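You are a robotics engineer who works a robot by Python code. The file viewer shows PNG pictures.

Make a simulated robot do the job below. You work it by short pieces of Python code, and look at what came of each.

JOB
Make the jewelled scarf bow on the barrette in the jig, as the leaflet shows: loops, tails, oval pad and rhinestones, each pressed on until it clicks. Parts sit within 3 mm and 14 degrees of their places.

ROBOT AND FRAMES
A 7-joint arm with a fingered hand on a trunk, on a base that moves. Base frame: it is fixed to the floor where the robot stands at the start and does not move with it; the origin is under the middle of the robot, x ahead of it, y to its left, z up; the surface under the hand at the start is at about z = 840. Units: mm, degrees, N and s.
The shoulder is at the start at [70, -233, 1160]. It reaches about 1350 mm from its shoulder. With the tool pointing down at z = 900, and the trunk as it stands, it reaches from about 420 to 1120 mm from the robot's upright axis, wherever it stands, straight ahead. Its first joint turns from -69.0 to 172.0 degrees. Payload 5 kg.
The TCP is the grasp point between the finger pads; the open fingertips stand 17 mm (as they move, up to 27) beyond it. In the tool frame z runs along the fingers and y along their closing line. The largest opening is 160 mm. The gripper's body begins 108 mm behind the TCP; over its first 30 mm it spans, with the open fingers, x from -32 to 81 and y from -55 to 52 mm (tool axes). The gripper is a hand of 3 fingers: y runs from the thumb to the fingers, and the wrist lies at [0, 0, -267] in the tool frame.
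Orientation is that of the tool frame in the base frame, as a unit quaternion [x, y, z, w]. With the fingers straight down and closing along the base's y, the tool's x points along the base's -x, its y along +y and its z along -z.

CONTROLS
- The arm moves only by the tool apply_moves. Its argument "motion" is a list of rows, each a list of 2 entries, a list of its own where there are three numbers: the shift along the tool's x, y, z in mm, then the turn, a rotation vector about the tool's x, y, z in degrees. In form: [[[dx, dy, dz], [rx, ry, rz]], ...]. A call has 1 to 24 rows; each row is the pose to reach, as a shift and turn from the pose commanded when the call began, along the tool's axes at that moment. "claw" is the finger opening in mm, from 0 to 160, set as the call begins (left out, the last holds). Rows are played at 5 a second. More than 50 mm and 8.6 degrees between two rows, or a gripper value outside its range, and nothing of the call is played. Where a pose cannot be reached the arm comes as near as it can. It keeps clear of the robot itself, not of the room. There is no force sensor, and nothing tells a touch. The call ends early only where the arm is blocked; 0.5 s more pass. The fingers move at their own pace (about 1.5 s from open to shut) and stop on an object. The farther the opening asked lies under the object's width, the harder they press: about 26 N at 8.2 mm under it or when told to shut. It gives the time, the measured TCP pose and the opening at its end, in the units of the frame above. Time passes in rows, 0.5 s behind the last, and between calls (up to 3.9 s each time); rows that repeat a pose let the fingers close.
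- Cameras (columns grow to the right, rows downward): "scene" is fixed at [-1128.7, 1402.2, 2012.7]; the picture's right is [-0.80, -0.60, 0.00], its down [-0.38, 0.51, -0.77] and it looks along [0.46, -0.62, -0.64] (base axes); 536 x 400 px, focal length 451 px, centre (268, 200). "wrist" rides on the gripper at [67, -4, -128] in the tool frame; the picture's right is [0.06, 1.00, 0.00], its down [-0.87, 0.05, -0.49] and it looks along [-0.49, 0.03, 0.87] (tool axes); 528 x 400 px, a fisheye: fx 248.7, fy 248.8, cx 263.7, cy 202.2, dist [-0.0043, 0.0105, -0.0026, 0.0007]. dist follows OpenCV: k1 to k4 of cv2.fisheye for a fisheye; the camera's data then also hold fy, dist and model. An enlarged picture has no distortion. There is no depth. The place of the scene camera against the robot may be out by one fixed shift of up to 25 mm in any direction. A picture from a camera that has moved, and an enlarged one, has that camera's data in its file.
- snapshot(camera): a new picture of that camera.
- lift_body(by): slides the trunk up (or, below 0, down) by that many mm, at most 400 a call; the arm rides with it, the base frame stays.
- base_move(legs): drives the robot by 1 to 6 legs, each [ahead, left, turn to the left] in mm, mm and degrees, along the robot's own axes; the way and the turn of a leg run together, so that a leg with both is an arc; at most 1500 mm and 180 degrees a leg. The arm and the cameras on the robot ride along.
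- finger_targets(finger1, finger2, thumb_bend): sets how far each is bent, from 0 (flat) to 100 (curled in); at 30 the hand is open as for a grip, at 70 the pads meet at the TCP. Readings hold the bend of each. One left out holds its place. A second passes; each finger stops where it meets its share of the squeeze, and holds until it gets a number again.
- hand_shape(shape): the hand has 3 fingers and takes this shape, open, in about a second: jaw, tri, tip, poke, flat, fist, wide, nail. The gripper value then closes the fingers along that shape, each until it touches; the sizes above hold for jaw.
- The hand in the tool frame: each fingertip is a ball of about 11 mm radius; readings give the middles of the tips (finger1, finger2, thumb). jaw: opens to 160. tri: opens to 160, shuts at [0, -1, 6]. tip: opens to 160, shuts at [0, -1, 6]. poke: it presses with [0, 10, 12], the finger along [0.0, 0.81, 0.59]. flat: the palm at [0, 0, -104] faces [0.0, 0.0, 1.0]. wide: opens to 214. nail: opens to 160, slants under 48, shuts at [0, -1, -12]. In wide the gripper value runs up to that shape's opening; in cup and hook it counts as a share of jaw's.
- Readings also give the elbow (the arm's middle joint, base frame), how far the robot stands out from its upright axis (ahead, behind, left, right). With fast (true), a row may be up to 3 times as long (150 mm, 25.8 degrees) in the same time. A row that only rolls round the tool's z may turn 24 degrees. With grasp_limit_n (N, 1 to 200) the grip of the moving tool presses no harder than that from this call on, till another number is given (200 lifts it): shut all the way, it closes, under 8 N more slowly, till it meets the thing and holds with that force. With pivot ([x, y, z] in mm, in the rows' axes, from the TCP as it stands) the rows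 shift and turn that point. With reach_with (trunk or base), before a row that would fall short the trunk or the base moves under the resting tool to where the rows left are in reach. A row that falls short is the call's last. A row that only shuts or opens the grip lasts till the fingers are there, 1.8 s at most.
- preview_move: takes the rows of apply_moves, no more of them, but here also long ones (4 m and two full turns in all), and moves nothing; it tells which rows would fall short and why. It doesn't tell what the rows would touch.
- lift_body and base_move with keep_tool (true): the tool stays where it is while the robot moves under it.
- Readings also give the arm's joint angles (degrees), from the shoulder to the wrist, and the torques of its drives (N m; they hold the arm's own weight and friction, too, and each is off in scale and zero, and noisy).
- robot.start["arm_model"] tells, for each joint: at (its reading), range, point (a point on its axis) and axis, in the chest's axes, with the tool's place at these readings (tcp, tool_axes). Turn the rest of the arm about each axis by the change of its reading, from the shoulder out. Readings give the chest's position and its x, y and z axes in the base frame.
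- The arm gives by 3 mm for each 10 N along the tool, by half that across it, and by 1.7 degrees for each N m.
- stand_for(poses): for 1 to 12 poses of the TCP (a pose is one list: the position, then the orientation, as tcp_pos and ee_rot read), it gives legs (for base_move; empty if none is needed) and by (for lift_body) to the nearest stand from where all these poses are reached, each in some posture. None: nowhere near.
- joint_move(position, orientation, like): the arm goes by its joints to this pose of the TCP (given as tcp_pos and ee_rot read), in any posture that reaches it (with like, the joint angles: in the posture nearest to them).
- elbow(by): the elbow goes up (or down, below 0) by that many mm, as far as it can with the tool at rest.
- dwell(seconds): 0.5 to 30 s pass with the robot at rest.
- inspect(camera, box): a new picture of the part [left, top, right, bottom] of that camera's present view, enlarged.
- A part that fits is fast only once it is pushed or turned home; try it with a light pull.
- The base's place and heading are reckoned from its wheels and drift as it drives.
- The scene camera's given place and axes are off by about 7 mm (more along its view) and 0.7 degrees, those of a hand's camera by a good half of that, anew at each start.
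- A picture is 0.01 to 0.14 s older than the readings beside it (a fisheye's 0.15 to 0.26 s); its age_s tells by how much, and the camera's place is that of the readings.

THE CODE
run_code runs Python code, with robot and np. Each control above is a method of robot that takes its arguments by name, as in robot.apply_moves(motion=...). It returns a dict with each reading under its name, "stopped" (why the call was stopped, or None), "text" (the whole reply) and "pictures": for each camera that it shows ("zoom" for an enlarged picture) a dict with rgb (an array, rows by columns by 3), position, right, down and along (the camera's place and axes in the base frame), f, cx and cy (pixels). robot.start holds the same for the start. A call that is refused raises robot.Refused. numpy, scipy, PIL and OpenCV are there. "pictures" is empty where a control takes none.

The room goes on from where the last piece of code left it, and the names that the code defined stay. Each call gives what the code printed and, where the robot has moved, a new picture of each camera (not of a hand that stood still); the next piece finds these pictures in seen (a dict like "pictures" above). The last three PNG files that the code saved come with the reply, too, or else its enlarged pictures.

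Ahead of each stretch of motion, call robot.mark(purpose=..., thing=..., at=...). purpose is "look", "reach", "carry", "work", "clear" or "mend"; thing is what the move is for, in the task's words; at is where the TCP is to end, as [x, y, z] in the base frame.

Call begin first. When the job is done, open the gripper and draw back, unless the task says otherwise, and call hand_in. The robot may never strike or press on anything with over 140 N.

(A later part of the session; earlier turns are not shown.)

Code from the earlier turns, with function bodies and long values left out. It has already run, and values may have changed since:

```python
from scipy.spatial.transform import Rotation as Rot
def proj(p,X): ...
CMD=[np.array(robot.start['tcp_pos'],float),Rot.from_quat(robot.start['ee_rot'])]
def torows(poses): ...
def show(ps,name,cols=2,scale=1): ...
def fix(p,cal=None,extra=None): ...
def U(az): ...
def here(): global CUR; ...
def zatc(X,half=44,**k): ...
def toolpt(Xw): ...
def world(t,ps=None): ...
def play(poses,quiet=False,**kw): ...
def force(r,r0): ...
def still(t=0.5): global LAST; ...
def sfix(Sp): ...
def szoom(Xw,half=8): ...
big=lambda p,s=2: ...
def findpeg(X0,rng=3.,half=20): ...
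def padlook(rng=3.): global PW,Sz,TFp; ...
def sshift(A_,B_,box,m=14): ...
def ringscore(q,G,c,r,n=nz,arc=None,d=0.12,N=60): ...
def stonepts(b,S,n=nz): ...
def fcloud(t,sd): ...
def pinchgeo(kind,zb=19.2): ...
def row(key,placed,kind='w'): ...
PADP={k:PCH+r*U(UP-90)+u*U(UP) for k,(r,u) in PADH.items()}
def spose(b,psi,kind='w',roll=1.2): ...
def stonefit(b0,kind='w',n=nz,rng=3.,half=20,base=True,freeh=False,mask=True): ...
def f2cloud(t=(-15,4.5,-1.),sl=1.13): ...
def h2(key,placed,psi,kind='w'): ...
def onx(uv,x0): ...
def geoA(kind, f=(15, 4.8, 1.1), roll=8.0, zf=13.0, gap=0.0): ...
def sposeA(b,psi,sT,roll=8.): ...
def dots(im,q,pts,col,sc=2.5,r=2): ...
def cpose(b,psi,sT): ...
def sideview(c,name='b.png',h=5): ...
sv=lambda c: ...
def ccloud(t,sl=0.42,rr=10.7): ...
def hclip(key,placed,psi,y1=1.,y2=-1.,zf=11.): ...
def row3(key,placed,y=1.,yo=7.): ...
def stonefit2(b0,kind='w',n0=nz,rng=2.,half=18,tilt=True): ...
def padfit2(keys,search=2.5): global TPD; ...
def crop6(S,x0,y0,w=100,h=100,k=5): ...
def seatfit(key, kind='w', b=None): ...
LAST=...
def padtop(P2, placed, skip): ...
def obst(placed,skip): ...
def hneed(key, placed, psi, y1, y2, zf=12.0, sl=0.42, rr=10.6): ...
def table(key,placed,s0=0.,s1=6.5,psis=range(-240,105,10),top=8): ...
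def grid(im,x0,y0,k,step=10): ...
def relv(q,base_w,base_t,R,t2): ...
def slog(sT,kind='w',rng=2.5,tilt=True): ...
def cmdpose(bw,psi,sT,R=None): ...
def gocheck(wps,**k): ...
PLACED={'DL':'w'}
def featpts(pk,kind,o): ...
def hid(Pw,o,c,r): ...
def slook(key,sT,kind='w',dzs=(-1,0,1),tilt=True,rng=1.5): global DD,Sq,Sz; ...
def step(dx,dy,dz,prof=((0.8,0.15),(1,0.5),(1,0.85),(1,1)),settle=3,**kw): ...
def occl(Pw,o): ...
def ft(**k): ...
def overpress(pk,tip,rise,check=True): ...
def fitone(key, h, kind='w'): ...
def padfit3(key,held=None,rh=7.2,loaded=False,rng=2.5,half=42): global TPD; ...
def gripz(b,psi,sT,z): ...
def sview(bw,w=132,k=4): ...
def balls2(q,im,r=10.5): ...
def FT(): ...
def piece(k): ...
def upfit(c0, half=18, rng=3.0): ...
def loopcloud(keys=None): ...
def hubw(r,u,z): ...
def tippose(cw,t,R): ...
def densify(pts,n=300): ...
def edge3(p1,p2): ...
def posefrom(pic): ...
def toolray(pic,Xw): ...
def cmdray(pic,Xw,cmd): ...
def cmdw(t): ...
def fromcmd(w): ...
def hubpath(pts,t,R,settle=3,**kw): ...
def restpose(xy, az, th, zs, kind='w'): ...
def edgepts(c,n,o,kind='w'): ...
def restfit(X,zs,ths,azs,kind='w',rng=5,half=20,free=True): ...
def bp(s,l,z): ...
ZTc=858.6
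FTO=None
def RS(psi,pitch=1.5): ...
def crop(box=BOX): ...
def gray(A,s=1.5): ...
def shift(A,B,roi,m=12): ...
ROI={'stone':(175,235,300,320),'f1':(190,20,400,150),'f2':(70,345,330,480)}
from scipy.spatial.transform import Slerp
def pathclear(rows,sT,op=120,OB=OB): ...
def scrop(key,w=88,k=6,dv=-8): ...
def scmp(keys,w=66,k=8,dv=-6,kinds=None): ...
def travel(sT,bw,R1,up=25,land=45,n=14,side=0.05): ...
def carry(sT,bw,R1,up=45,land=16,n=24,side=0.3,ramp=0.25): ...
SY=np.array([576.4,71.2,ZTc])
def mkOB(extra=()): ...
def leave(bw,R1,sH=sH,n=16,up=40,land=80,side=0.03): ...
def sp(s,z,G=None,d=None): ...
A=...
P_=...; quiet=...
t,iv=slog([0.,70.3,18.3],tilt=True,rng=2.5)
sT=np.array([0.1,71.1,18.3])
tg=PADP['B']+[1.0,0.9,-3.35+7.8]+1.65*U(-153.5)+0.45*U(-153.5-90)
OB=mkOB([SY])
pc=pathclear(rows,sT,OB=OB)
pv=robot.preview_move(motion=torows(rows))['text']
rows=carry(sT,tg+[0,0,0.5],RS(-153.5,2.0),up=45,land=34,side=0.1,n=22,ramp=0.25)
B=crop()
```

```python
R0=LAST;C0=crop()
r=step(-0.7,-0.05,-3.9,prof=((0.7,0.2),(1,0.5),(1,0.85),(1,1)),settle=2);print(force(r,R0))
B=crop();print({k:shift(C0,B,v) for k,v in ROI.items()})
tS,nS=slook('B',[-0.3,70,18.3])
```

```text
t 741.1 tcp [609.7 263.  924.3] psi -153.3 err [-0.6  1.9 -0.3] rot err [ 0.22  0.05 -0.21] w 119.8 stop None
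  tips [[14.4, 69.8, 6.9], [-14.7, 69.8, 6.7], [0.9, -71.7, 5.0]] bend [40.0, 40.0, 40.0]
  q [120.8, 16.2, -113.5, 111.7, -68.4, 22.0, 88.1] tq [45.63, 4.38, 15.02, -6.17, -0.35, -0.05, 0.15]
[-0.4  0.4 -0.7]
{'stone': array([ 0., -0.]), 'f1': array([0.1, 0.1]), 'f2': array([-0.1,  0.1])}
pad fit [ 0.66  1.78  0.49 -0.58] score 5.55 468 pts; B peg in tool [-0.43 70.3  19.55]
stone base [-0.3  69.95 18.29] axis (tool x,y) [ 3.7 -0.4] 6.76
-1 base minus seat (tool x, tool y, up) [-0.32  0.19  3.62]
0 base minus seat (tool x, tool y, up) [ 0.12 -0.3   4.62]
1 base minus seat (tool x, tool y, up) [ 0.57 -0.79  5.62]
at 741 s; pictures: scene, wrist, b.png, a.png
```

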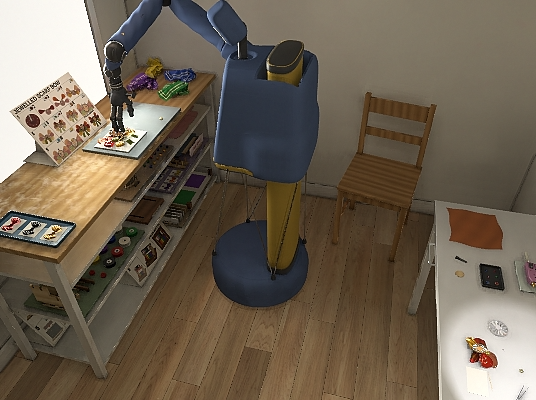

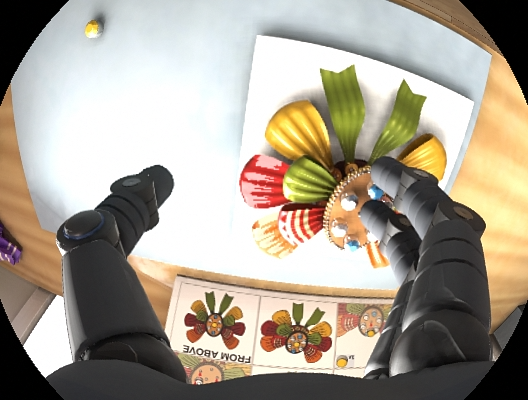

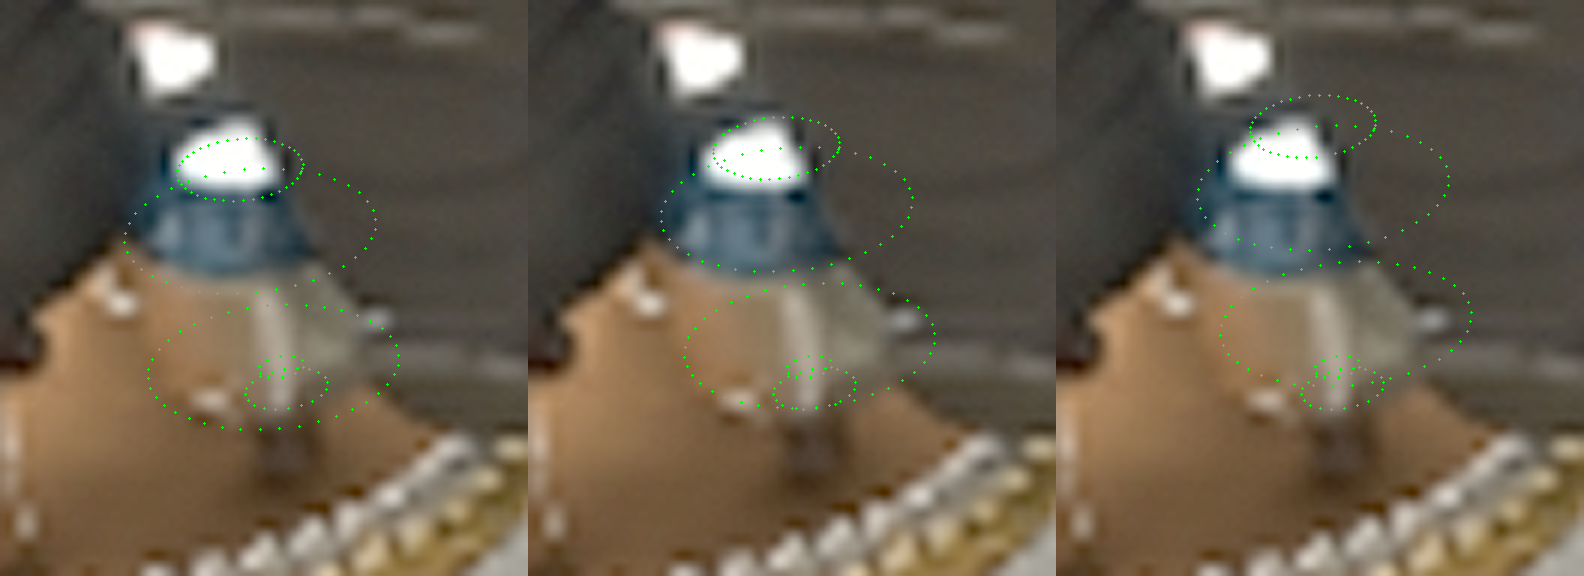

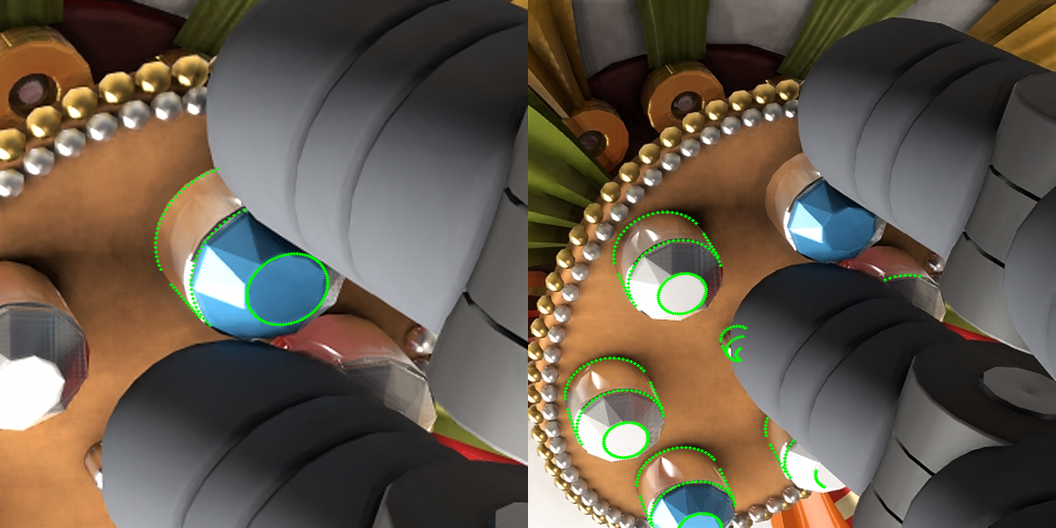

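```python
robot.mark(purpose='clear',thing='blue rhinestone (second): let go on its peg',at=list(map(float,CMD[0])))
r=ft(finger1=38.3,finger2=42.0);here()
tS,nS=slook('B',[-0.4,70.3,21.5],rng=2.5)
```

```text
t 742.0 tcp [609.7 263.  924.3] psi -153.3 err [-0.6  1.9 -0.3] rot err [ 0.22  0.05 -0.21] w 131.5 stop None
  tips [[15.3, 73.3, 6.6], [-14.8, 67.1, 6.5], [0.9, -71.7, 5.0]] bend [38.0, 42.0, 40.0]
  q [120.8, 16.2, -113.5, 111.7, -68.4, 22.0, 88.1] tq [44.13, 2.83, 15.37, -5.56, -0.3, 0.13, 0.15]
pad fit [ 0.19  2.14  0.73 -0.45] score 5.69 413 pts; B peg in tool [-0.31 70.86 19.77]
stone base [-0.61 71.09 21.47] axis (tool x,y) [ 0.8 -0.3] 6.61
-1 base minus seat (tool x, tool y, up) [-0.73  0.66  0.64]
0 base minus seat (tool x, tool y, up) [-0.3   0.17  1.64]
1 base minus seat (tool x, tool y, up) [ 0.14 -0.31  2.64]
at 742 s; pictures: scene, wrist, b.png, a.png
```

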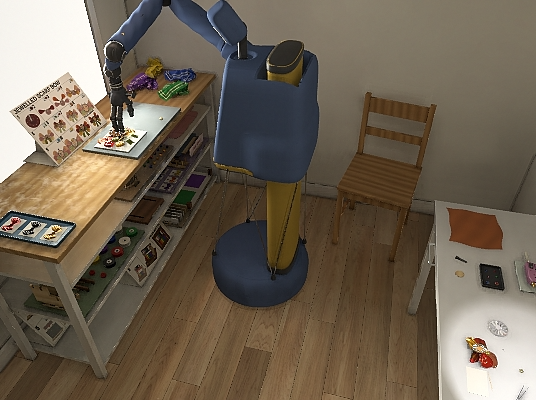

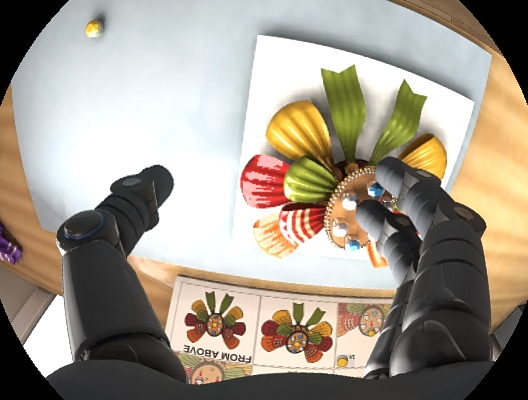

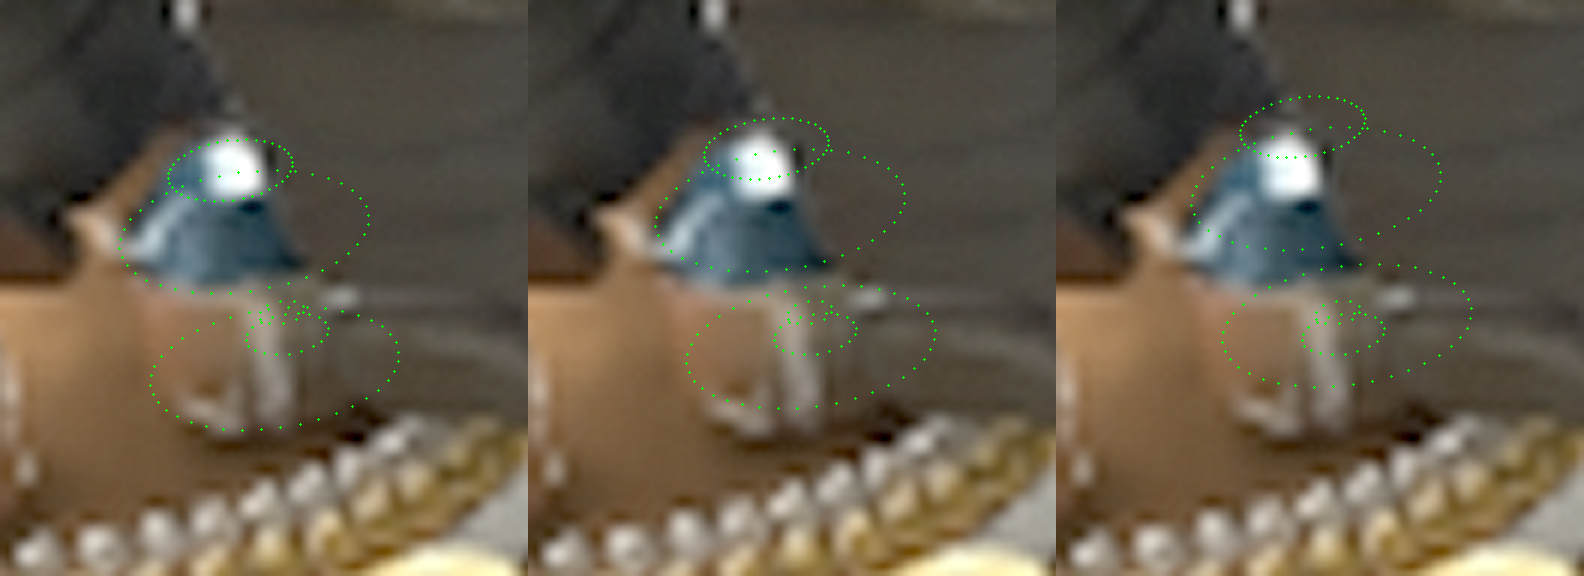

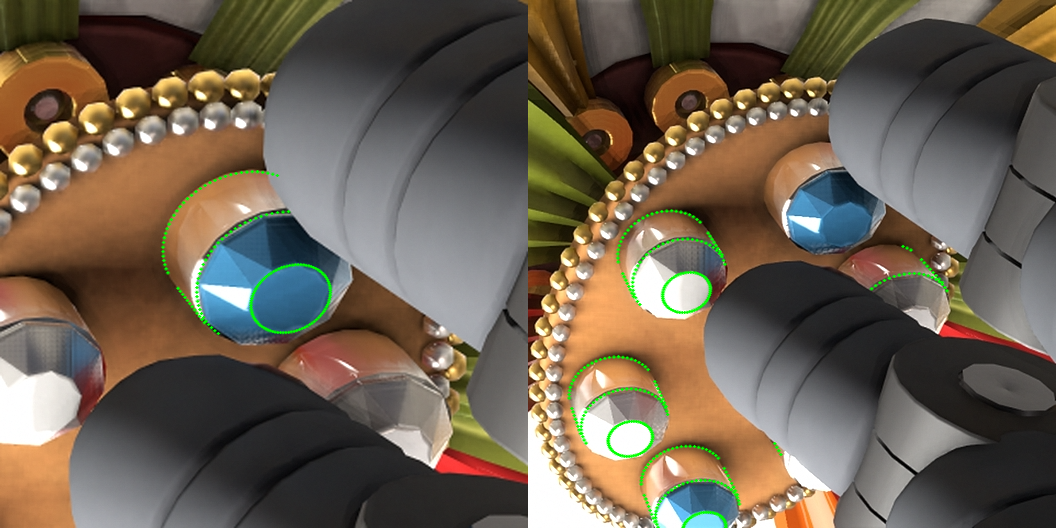

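```python
rows=overpress([-0.3,70.2],[-14.9,67.0],10.5)
robot.mark(purpose='reach',thing='blue rhinestone (second): fingertip over it',at=list(map(float,rows[-1][0])))
r=play(rows[:-1]);R0=r
ip=padfit3('B',held=fromcmd(PADP['B']-[0,0,2]));t,iv=slog(toolpt(TPD['B']-[0,0,2.3]),tilt=False,rng=2)
c0=scmp(['B']);show([ip,iv]+c0,'a.png',cols=2)
```

```text
t 743.5 tcp [594.9 260.3 935.3] psi -153.3 err [-0.9  2.8  0.2] rot err [ 0.22  0.05 -0.21] w 131.5 stop None
  tips [[15.3, 73.3, 6.6], [-14.8, 67.1, 6.5], [0.9, -71.7, 5.0]] bend [38.0, 42.0, 40.0]
  q [121.8, 16.4, -112.8, 113.4, -68.4, 22.7, 89.7] tq [43.78, 1.7, 14.32, -7.32, -0.37, 0.23, -0.01]
pad fit [-0.12  2.11  0.58 -0.41] score 5.66 605 pts; B peg in tool [-14.52  68.06  30.22]
stone [-14.72  68.53  32.5 ] tilt [ 0.1 -2.2] score 6.65
at 744 s; pictures: scene, wrist, a.png
```

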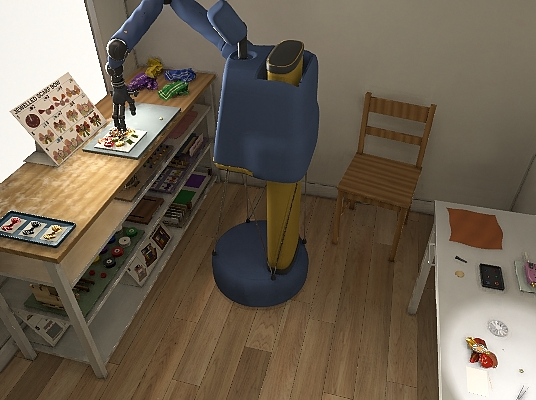

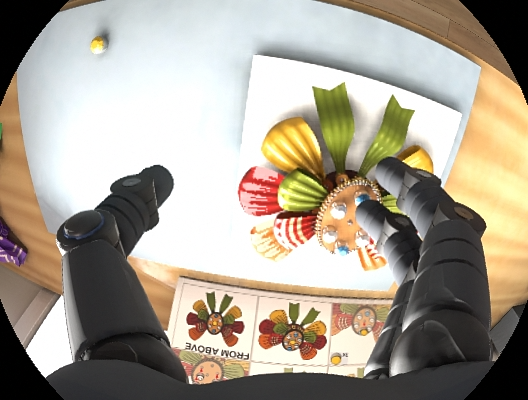

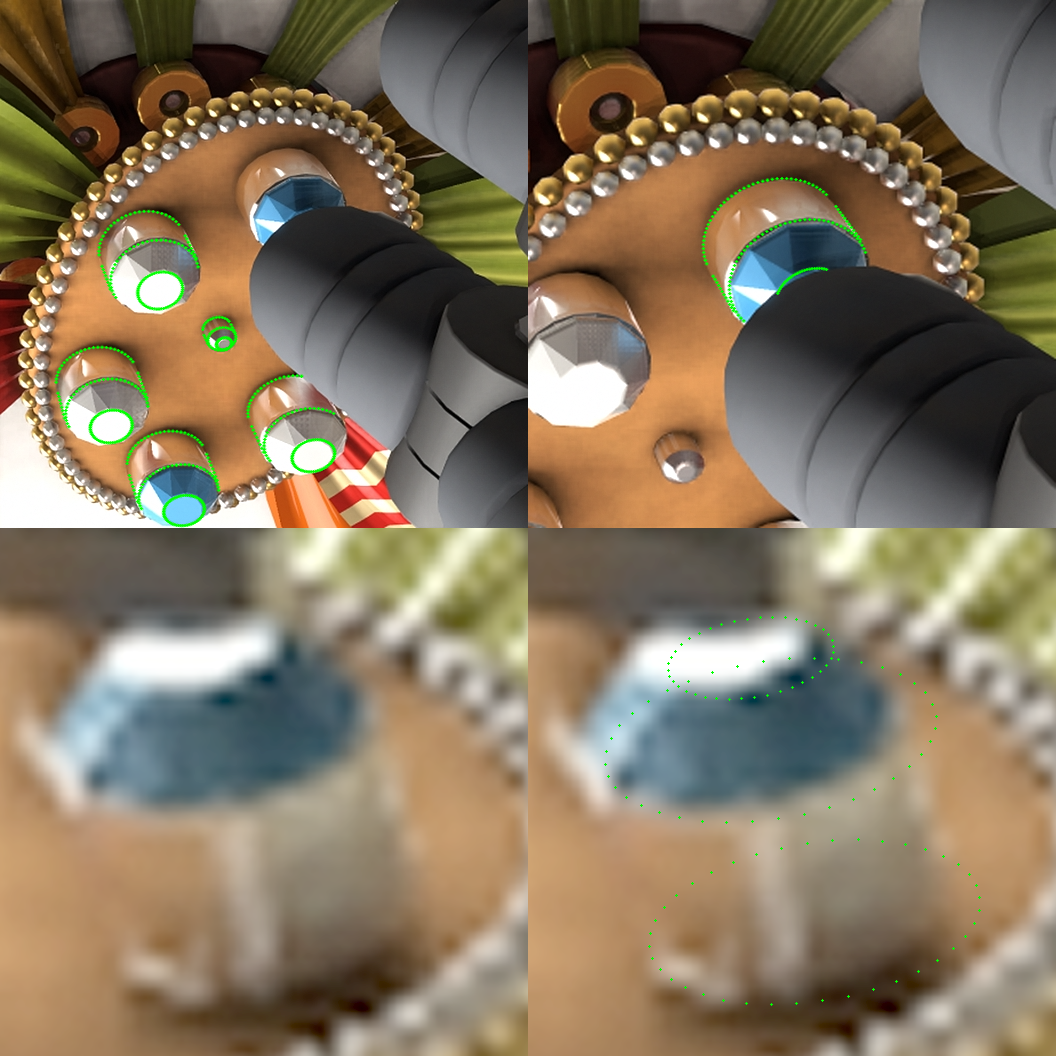

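```python
robot.mark(purpose='work',thing='blue rhinestone (second): press until it clicks',at=list(map(float,CMD[0]-[0,0,12.7])))
r=step(0.3,0.1,-12.7,prof=((1,0.25),(1,0.5),(1,0.7),(1,0.87),(1,1)),settle=1);print(force(r,R0))
c1=scmp(['B']);show(c0+c1,'a.png',cols=2)
```

```text
t 745.2 tcp [594.9 261.7 926.3] psi -153.1 err [-0.6  4.3  3.9] rot err [-1.36 -0.21 -0.43] w 131.4 stop None
  tips [[15.3, 73.3, 6.6], [-15.2, 67.3, 6.8], [0.9, -71.7, 5.0]] bend [38.0, 42.0, 40.0]
  q [120.8, 17.2, -112.7, 113.8, -67.3, 21.3, 89.4] tq [38.84, 3.24, 9.26, -6.12, -1.49, -0.69, 0.42]
[-3.5  3.2  9.8]
at 745 s; pictures: scene, wrist, a.png
```

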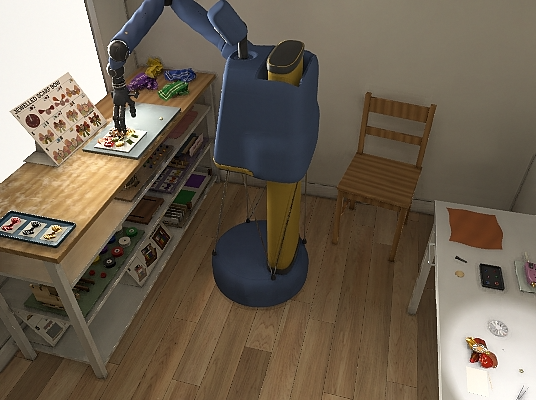

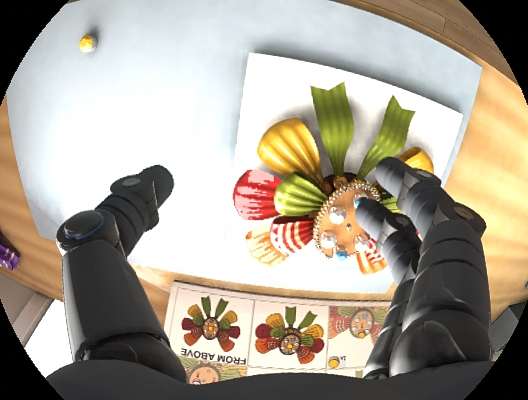

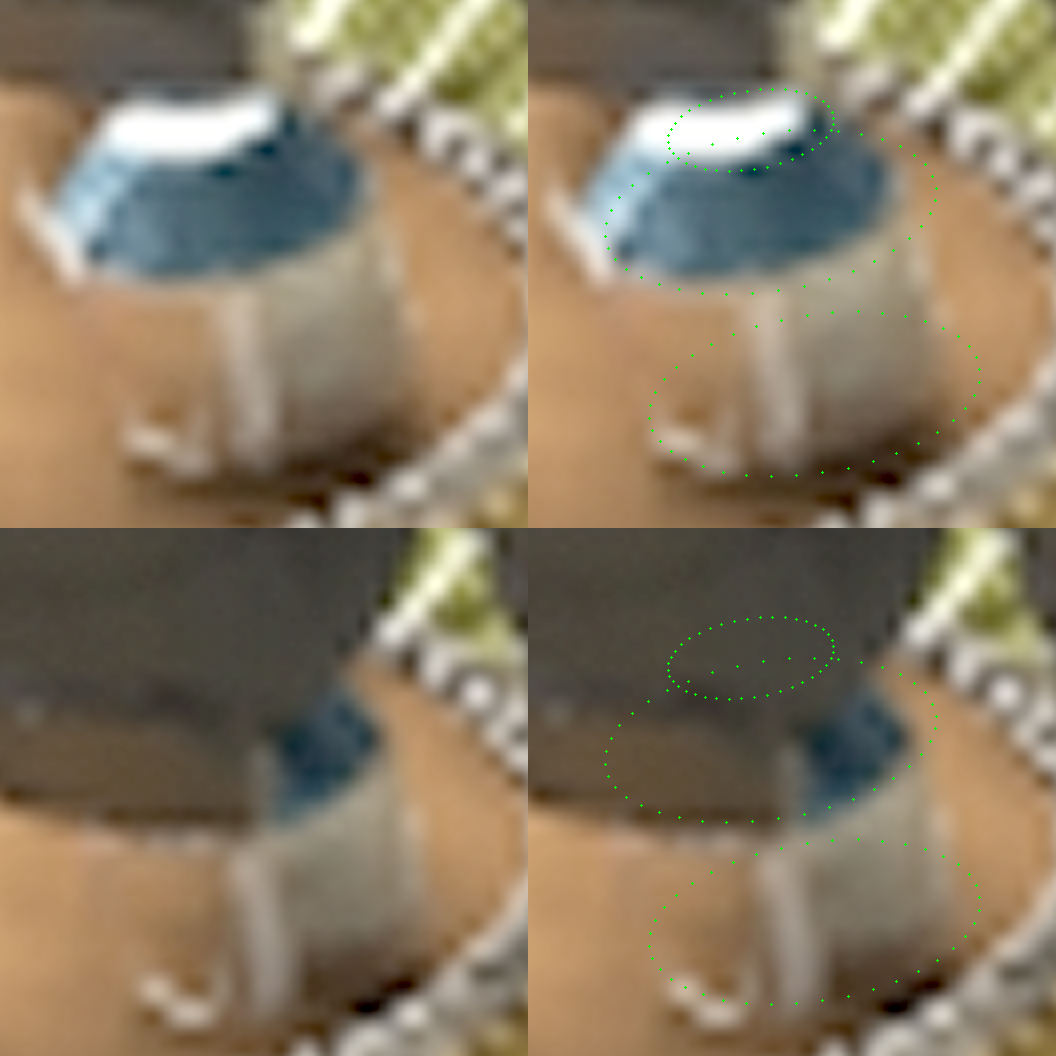

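```python
PLACED['B']='w'
import linecache,re
ks=sorted([k for k in linecache.cache if re.fullmatch(r'code\d+',k)],key=lambda k:int(k[4:]))
src={k:''.join(linecache.cache[k][2]) for k in ks}
first=[k for k in ks if 'rhinestone' in src[k] and 'mark(' in src[k]]
print(len(ks),ks[:3],ks[-3:],first[:40])
for k in first[:1]:i0=ks.index(k)
for k in ks[i0:i0+48]:
    L=[l for l in src[k].splitlines() if re.search(r'ft\(|finger_targets|claw|hand_shape|grasp_limit|lim=|mark\(',l)]
    if L:print(k,' | '.join(l.strip()[:230] for l in L))
```

```text
598 ['code0', 'code1', 'code2'] ['code595', 'code596', 'code597'] ['code380', 'code388', 'code390', 'code395', 'code399', 'code405', 'code406', 'code407', 'code410', 'code413', 'code420', 'code423', 'code426', 'code428', 'code434', 'code437', 'code442', 'code443', 'code444', 'code448', 'code449', 'code455', 'code456', 'code459', 'code461', 'code462', 'code465', 'code467', 'code470', 'code472', 'code480', 'code481', 'code491', 'code496', 'code509', 'code516', 'code523', 'code525', 'code531', 'code533']
code380 robot.mark(purpose='reach',thing='white rhinestone',at=[float(v) for v in gp[0]]) | goc([(gp[0]+[8,14,58],gp[1]),hp],v=32,blend=30,claw=34,lim=4) | ft(finger1=65.5,finger2=92,thumb_bend=62)
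code382 ft(finger1=66.8,thumb_bend=66.3)
code384 ft(finger1=66.8,finger2=73.3,thumb_bend=66.0)
code385 ft(thumb_bend=66.0)
code386 ft(finger2=66)
code387 ft(finger2=74.5) if False else None | ft(finger1=67.3,finger2=74.6,thumb_bend=67.0) if False else None | ft(finger1=72,finger2=74.6,thumb_bend=72);still(0.6);print(LAST['fingertips'],LAST['bend'],'force',force(LAST,R0))
code388 robot.mark(purpose='mend',thing='white rhinestone',at=[float(v) for v in pose()[0]]) | ft(finger1=65) | play([(p0+[0,0,3.5],Rc),(p0+[0,0,3.502],Rc)],grasp_limit_n=8);print('force',force(LAST,R0)) | ft(finger1=66,finger2=75.4)
code389 ft(finger1=66,finger2=61,thumb_bend=65)
code390 robot.mark(purpose='reach',thing='white rhinestone',at=[float(v) for v in spose(b3,-70)[0]]) | play([(p0+np.r_[dv[:2],dv[2]*0.4],Rc),(p0+dv,Rc),(p0+dv-[0,0,0.002],Rc),(p0+dv-[0,0,0.004],Rc)],grasp_limit_n=5);print('force',force(LAST,R0))
code391 ft(finger1=70.5,thumb_bend=71.5);still(0.5);print(LAST['fingertips'],LAST['bend'],'force',force(LAST,R0))
code394 ft(finger1=70.8,thumb_bend=72);still(0.5);print(LAST['fingertips'],LAST['bend'],'force',force(LAST,R0))
code395 robot.mark(purpose='mend',thing='white rhinestone',at=[float(v) for v in pose()[0]]) | ft(finger1=66,thumb_bend=65.8);still(0.8);print(LAST['fingertips'],LAST['bend'],'force',force(LAST,R0))
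code397 play([(p0+[0,0,z],Rc) for z in (8,18,22)],grasp_limit_n=30,quiet=True) | ft(finger1=73,finger2=5,thumb_bend=62);still(0.5);print(LAST['fingertips'],LAST['bend'])
code399 robot.mark(purpose='reach',thing='white rhinestone',at=[float(v) for v in gp[0]]) | goc([(up[0]+[0,0,14],gp[1]),(up[0]+[0,0,3],gp[1])],v=7,w=4,blend=6,lim=3);play([(CMD[0]-[0,0,0.002],CMD[1])],quiet=True)
code401 ft(thumb_bend=68);still(0.5);print(LAST['fingertips'],LAST['bend'],'force',force(LAST,R0))
code402 ft(finger2=16,thumb_bend=68);still(0.5);print(LAST['fingertips'],LAST['bend'],'force',force(LAST,R0))
code403 ft(thumb_bend=62.5) | ft(thumb_bend=67.5);still(0.5);print(LAST['fingertips'],LAST['bend'],'force',force(LAST,R0))
code404 play([(p0+[0,0,0.6],Rc),(p0+[0,0,0.602],Rc)],grasp_limit_n=5);print('force',force(LAST,R0)) | ft(thumb_bend=66.5);still(0.5);print(LAST['fingertips'],LAST['bend'],'force',force(LAST,R0))
code405 robot.mark(purpose='carry',thing='white rhinestone',at=[float(v) for v in sposeA(PADP['DL']-[0,0,4.7],-70,sT)[0]])
code406 robot.mark(purpose='mend',thing='white rhinestone',at=[float(v) for v in pose()[0]-[0,0,6]]) | ft(thumb_bend=64.6);R0=dict(LAST) | play([(p0-[0,0,dz*t],Rc) for t in (0.4,0.7,0.88,1,1.0003,1.0006)],grasp_limit_n=6);print('force',force(LAST,R0)) | ft(thumb_bend=68.5);still(0.5);print(LAST['fingertips'],LAST['bend'],'force',force(LAST,R0))
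code407 robot.mark(purpose='carry',thing='white rhinestone',at=[float(v) for v in sposeA(PADP['DL']-[0,0,4.7],-70,sT)[0]])
code410 robot.mark(purpose='mend',thing='white rhinestone',at=[float(v) for v in b8+82*U(-41)+[0,0,36]]) | play([(p0+[0,0,z],Rc) for z in (6,18,26)],grasp_limit_n=30,quiet=True) | ft(finger1=30.5,finger2=39.5,thumb_bend=85) | robot.mark(purpose='reach',thing='white rhinestone',at=[float(v) for v in hp[0]-[0,0,20]])
code411 play([(p0+np.r_[dv[:2]*min(1,2.5*t),dv[2]*t],Rc) for t in (0.15,0.4,0.65,0.85,0.96,1.0,1.0001,1.0002)],grasp_limit_n=8);print('force',force(LAST,R0))
code412 ft(finger1=34.0,finger2=35.5)
code413 robot.mark(purpose='carry',thing='white rhinestone',at=[float(v) for v in cpose(PADP['DL']-[0,0,4.7],-131,[0,82,17.3])[0]])
code420 robot.mark(purpose='clear',thing='white rhinestone',at=[float(v) for v in pose()[0]+[0,0,14]]) | ft(finger1=30,finger2=38);still(0.5);print(LAST['fingertips'])
code423 robot.mark(purpose='work',thing='white rhinestone (lower left): press it home',at=[635.6,281.6,913.0]) | r=ft(finger1=35,finger2=35.3)
code426 robot.mark(purpose='clear',thing='white rhinestone (lower left): open the finger clip',at=[651,293,917]) | r=play(rows,grasp_limit_n=200)
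code427 r=ft(finger1=31,finger2=38)
at 745 s; pictures: none, as the robot has not moved
```

```python
RY=RS(-156,-2.0);sY=np.array([0,3.0,6+25.])
p0,Rc=CMD[0].copy(),CMD[1]
robot.mark(purpose='clear',thing='blue rhinestone (second)',at=list(map(float,p0+[0,0,16])))
play([(p0+[0,0,5],Rc),(p0+[0,0,12],Rc),(p0+[0,0,17],Rc)],quiet=True)
here();c,n,s,iv0=stonefit2(SY,'y',rng=5,tilt=False);print(c,s)
if np.linalg.norm(c-SY)<4.5:SY=np.r_[(c[:2]+SY[:2])/2,ZTc]
rows=carry(sY,SY,RY,up=14,land=62,n=12,side=0.03,ramp=0.3);rows+=[(rows[-1][0]-[0,0,0.002*i],rows[-1][1]) for i in (1,2,3)]
OB=mkOB([SY]);pc=pathclear(rows,sY,op=120,OB=OB);pc2=pathclear(rows,sY,op=16,OB=OB);print(np.c_[pc[:,:6],pc2[:,3:6]]);pv=robot.preview_move(motion=torows(rows))['text'];print(pv)
show([iv0]+scmp(['B','T'])[2:],'a.png',cols=3)
```

```text
[577.80351625  69.2986569  858.6       ] 6.329697573449877
[[  68.6  -35.3  910.5   24.6   11.2   69.2   31.6   25.5   43.2]
 [  79.3  -40.7  913.7   32.    15.5   80.1   39.3   29.9   52.3]
 [  97.4  -49.9  915.4   44.3   28.1   96.9   47.3   39.6   63. ]
 [ 118.6  -60.6  915.4   47.3   34.4   92.3   57.5   51.7   78. ]
 [ 139.8  -71.4  913.8   51.3   43.2   77.1   71.9   62.9   95.2]
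 [ 160.8  -82.   910.7   60.5   47.4   65.2   88.7   77.7   79.2]
 [ 181.6  -92.6  905.8   73.2   57.6   57.4   78.5   87.7   61.2]
 [ 201.8 -102.8  898.5   87.9   71.1   54.3   58.6   65.9   45.6]
 [ 220.5 -112.3  887.6   78.4   81.3   56.1   39.3   43.7   32.3]
 [ 233.3 -118.8  873.3   61.6   62.5   58.8   22.3   23.8   20.3]
 [ 237.5 -120.9  861.8   54.1   54.2   59.1   11.7   11.9   12.8]
 [ 237.9 -121.1  858.6   52.9   52.9   58.9    9.2    9.2   10.9]
 [ 237.9 -121.1  858.6   52.9   52.9   58.9    9.2    9.2   10.9]
 [ 237.9 -121.1  858.6   52.9   52.9   58.9    9.2    9.2   10.9]
 [ 237.9 -121.1  858.6   52.9   52.9   58.9    9.2    9.2   10.9]]
every row is in reach
fingertips at the last pose, as now bent (base frame): [[535.0, 128.0, 885.0], [566.0, 132.0, 884.0], [608.0, 1.0, 882.0]]
at 746 s; pictures: scene, wrist, a.png
```

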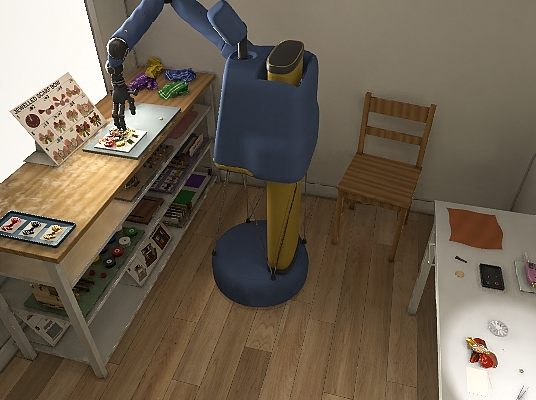

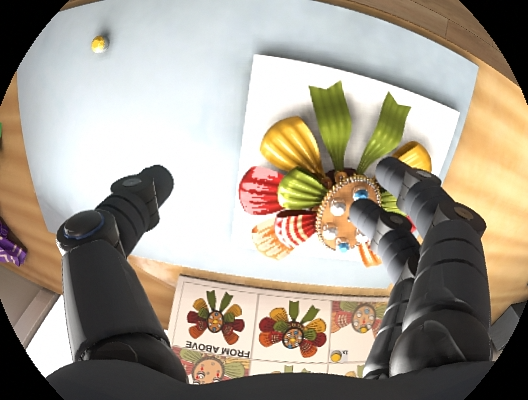

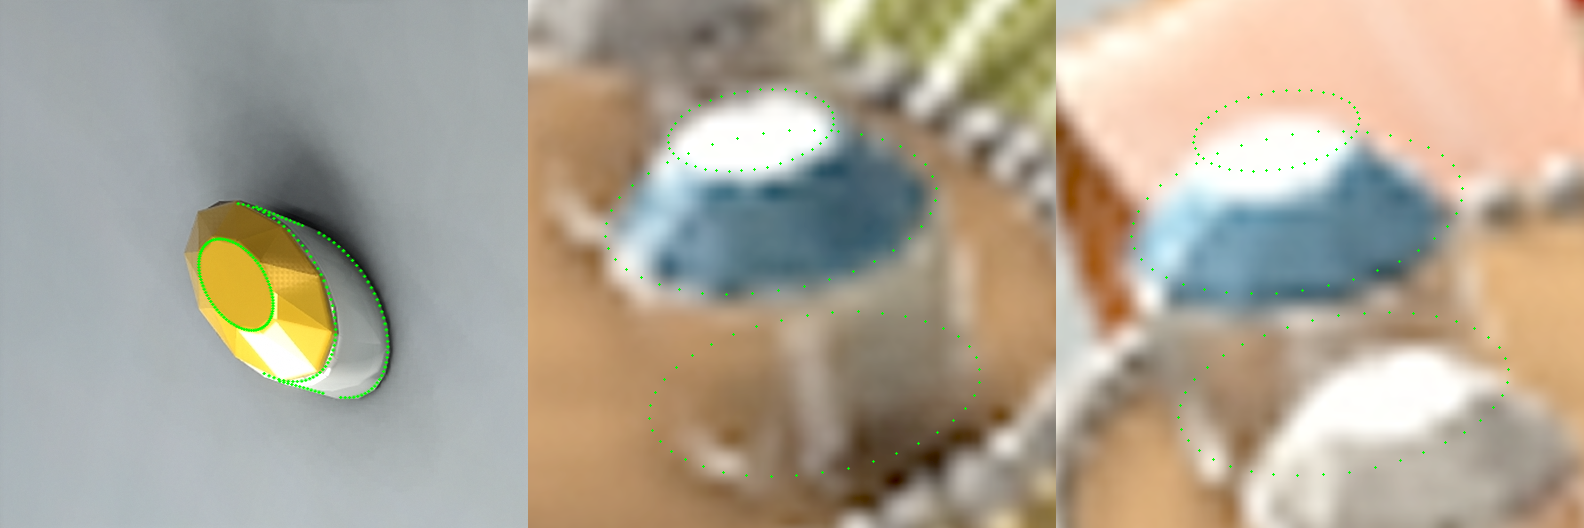

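```python
ims=scmp(['T','UL','UR','B','DL','DR']);show(ims[6:],'a.png',cols=3)
here();ip=padfit3('B',held=fromcmd(PADP['B']-[0,0,2]));h,iv=seatfit('B');h2,iv2=seatfit('DR');h3,iv3=seatfit('T');show([ip,iv,iv2,iv3],'b.png',cols=2)
```

```text
pad fit [-0.79  2.96 -0.44  0.55] score 5.26 598 pts; B peg in tool [-13.76  68.22  33.51]
B height over seat 1.2 score 5.72 median 4.07
DR height over seat 1.2 score 5.35 median 3.88
T height over seat 1.3 score 6.62 median 4.08
at 746 s; pictures: a.png, b.png
```

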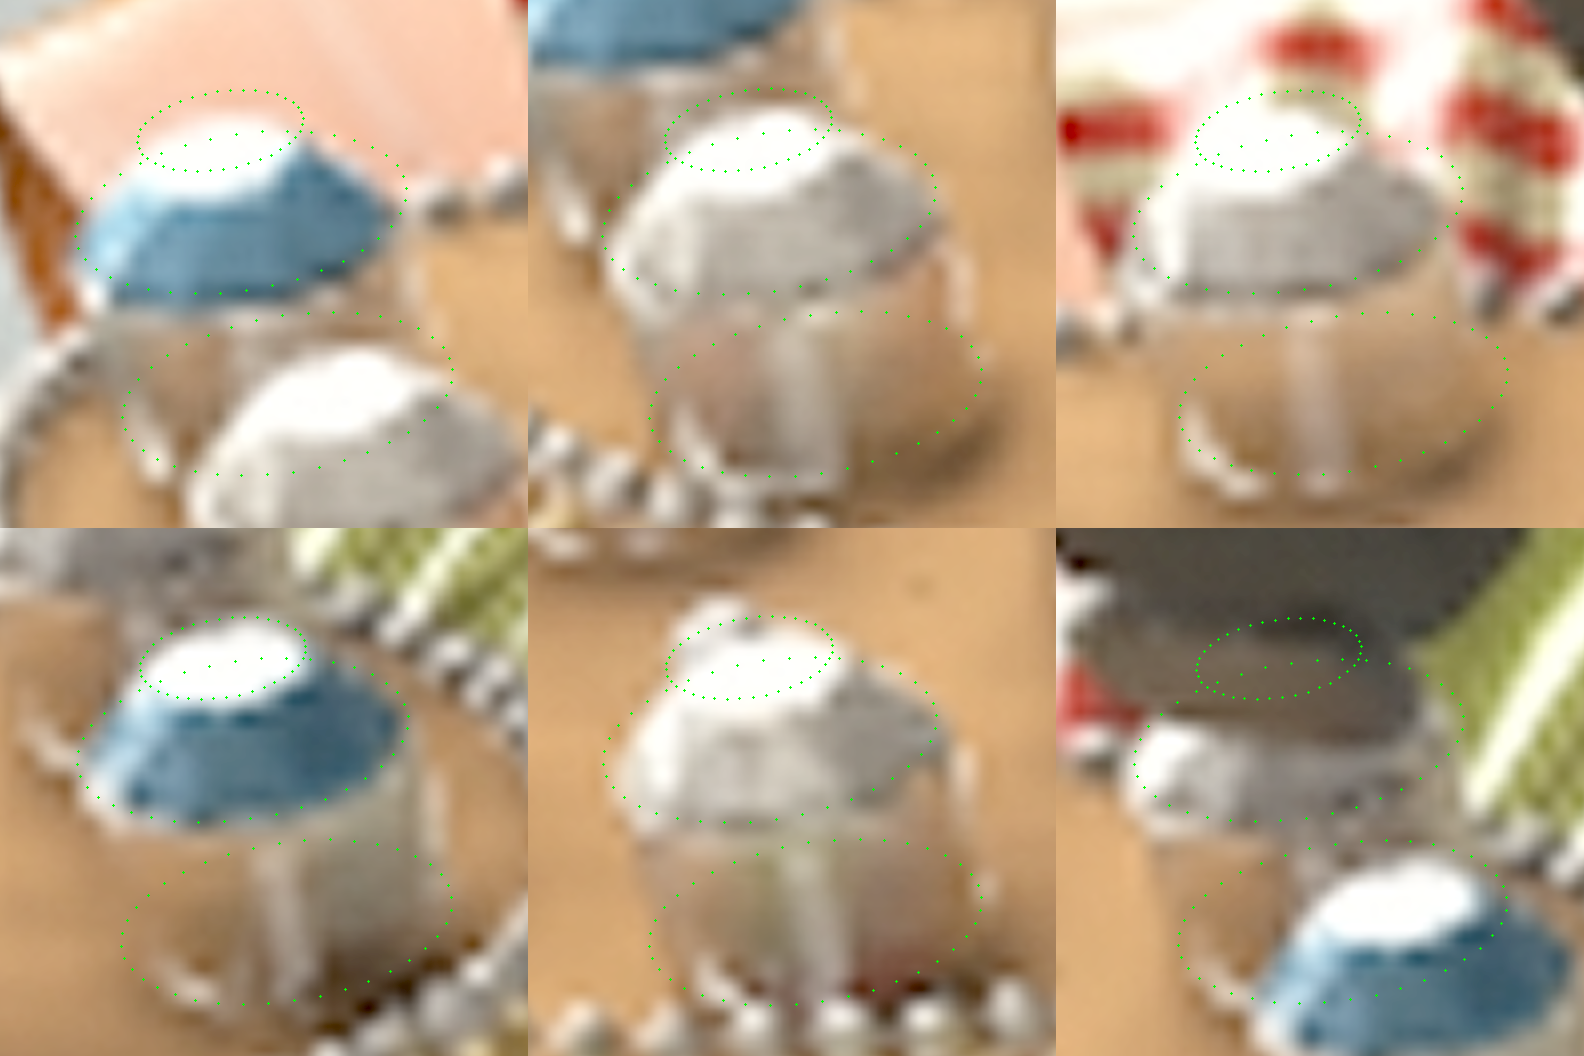

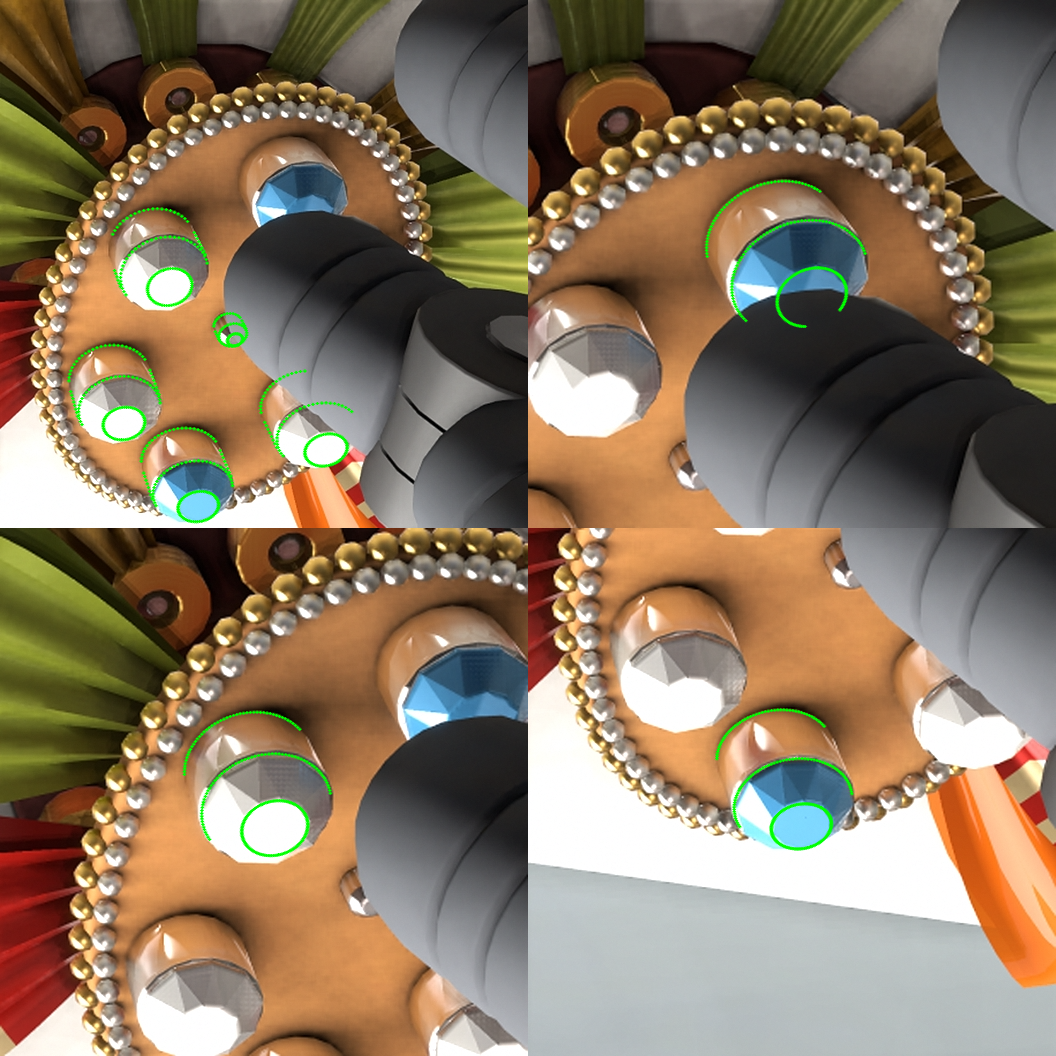

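```python
robot.mark(purpose='reach',thing='yellow rhinestone',at=list(map(float,rows[-1][0])))
r=play(rows,claw=16,grasp_limit_n=5);R0=r
def FTlive():
    global FTO
    FTO=[np.array(t) for t in LAST['fingertips']]
FTlive()
t,iv=slog(sY,kind='y',tilt=False,rng=4)
p=zatc(world([0,3,16]),46);q=fix(p);im=(255*(p['rgb']/255.)**0.6).astype(np.uint8);show([balls2(q,im),iv],'a.png')
```

```text
t 749.2 tcp [579.2  67.2 888. ] psi -156.0 err [-0.1  3.3 -1.3] rot err [ 0.11  0.07 -0.01] w 15.3 stop None
  tips [[14.7, 19.0, 7.5], [-15.1, 18.7, 6.3], [-0.1, -19.3, 4.6]] bend [66.0, 66.0, 66.0]
  q [122.1, 38.2, -117.4, 132.8, -66.8, 13.7, 89.0] tq [37.68, -4.23, 14.64, -4.29, -0.16, 0.23, -0.07]
stone [-0.71  4.69 31.05] tilt [-0.   1.9] score 6.11
at 749 s; pictures: scene, wrist, a.png
```

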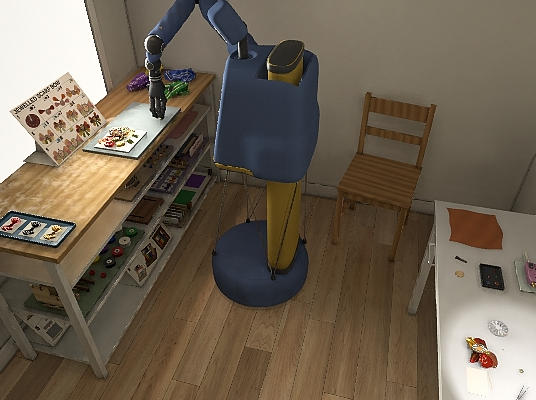

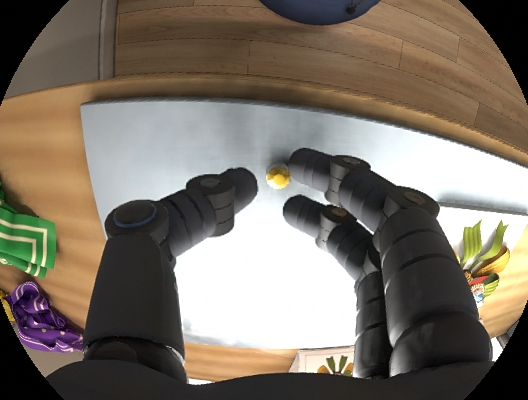

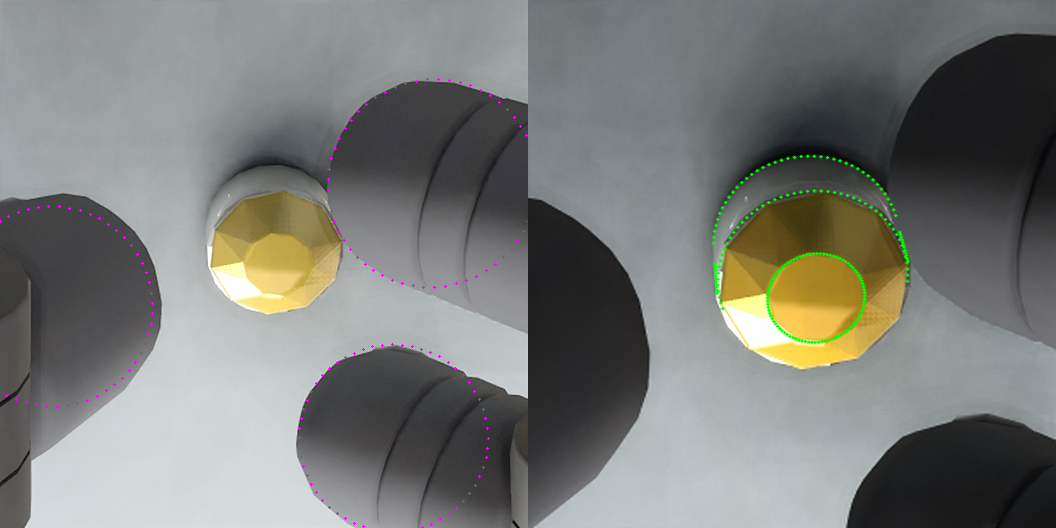

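```python
SYc=cmdw([-0.5,4.66,30.6]);SYc[2]=ZTc;RY=RS(-156,0.0);gp=cmdpose(SYc,0,[0,3.9,17.3],R=RY);p0=CMD[0].copy();sl=Slerp([0,1],Rot.concatenate([CMD[1],RY]))
rows=[(np.r_[(p0+(gp[0]-p0)*a)[:2],p0[2]+(gp[0][2]-p0[2])*b],sl(a)) for a,b in ((0.6,0.25),(1,0.6),(1,0.85),(1,0.97),(1,1),(1,1.0002),(1,1.0004))]
robot.mark(purpose='reach',thing='yellow rhinestone',at=list(map(float,gp[0])))
r=play(rows);print(force(r,R0));FTlive()
t,iv=slog([0,3.9,17.3],kind='y',tilt=False,rng=2.5)
S=szoom(SY+[0,0,8],8);u,v=proj(sfix(S),SY+[0,0,8])[0]
p=zatc(world([0,3,12]),46);q=fix(p);im=(255*(p['rgb']/255.)**0.6).astype(np.uint8);show([balls2(q,im),iv,(255*(crop6(S,int(u)-98,int(v)-88,176,176,3)/255.)**0.6).astype(np.uint8)],'a.png',cols=3)
```

```text
t 750.7 tcp [578.5  68.2 877.4] psi -155.9 err [-0.5  2.4  1.7] rot err [-0.02  0.11 -0.13] w 15.5 stop None
  tips [[14.7, 19.0, 7.5], [-15.1, 18.7, 6.3], [-0.1, -19.3, 4.6]] bend [66.0, 66.0, 66.0]
  q [121.2, 36.3, -117.8, 132.4, -67.6, 12.7, 89.9] tq [35.5, -3.93, 13.05, -1.94, 0.05, 0.27, 0.23]
[ 0.7 -0.4  4.7]
stone [ 1.04  3.96 17.3 ] tilt [ 0.2 -0. ] score 6.05
at 751 s; pictures: scene, wrist, a.png
```

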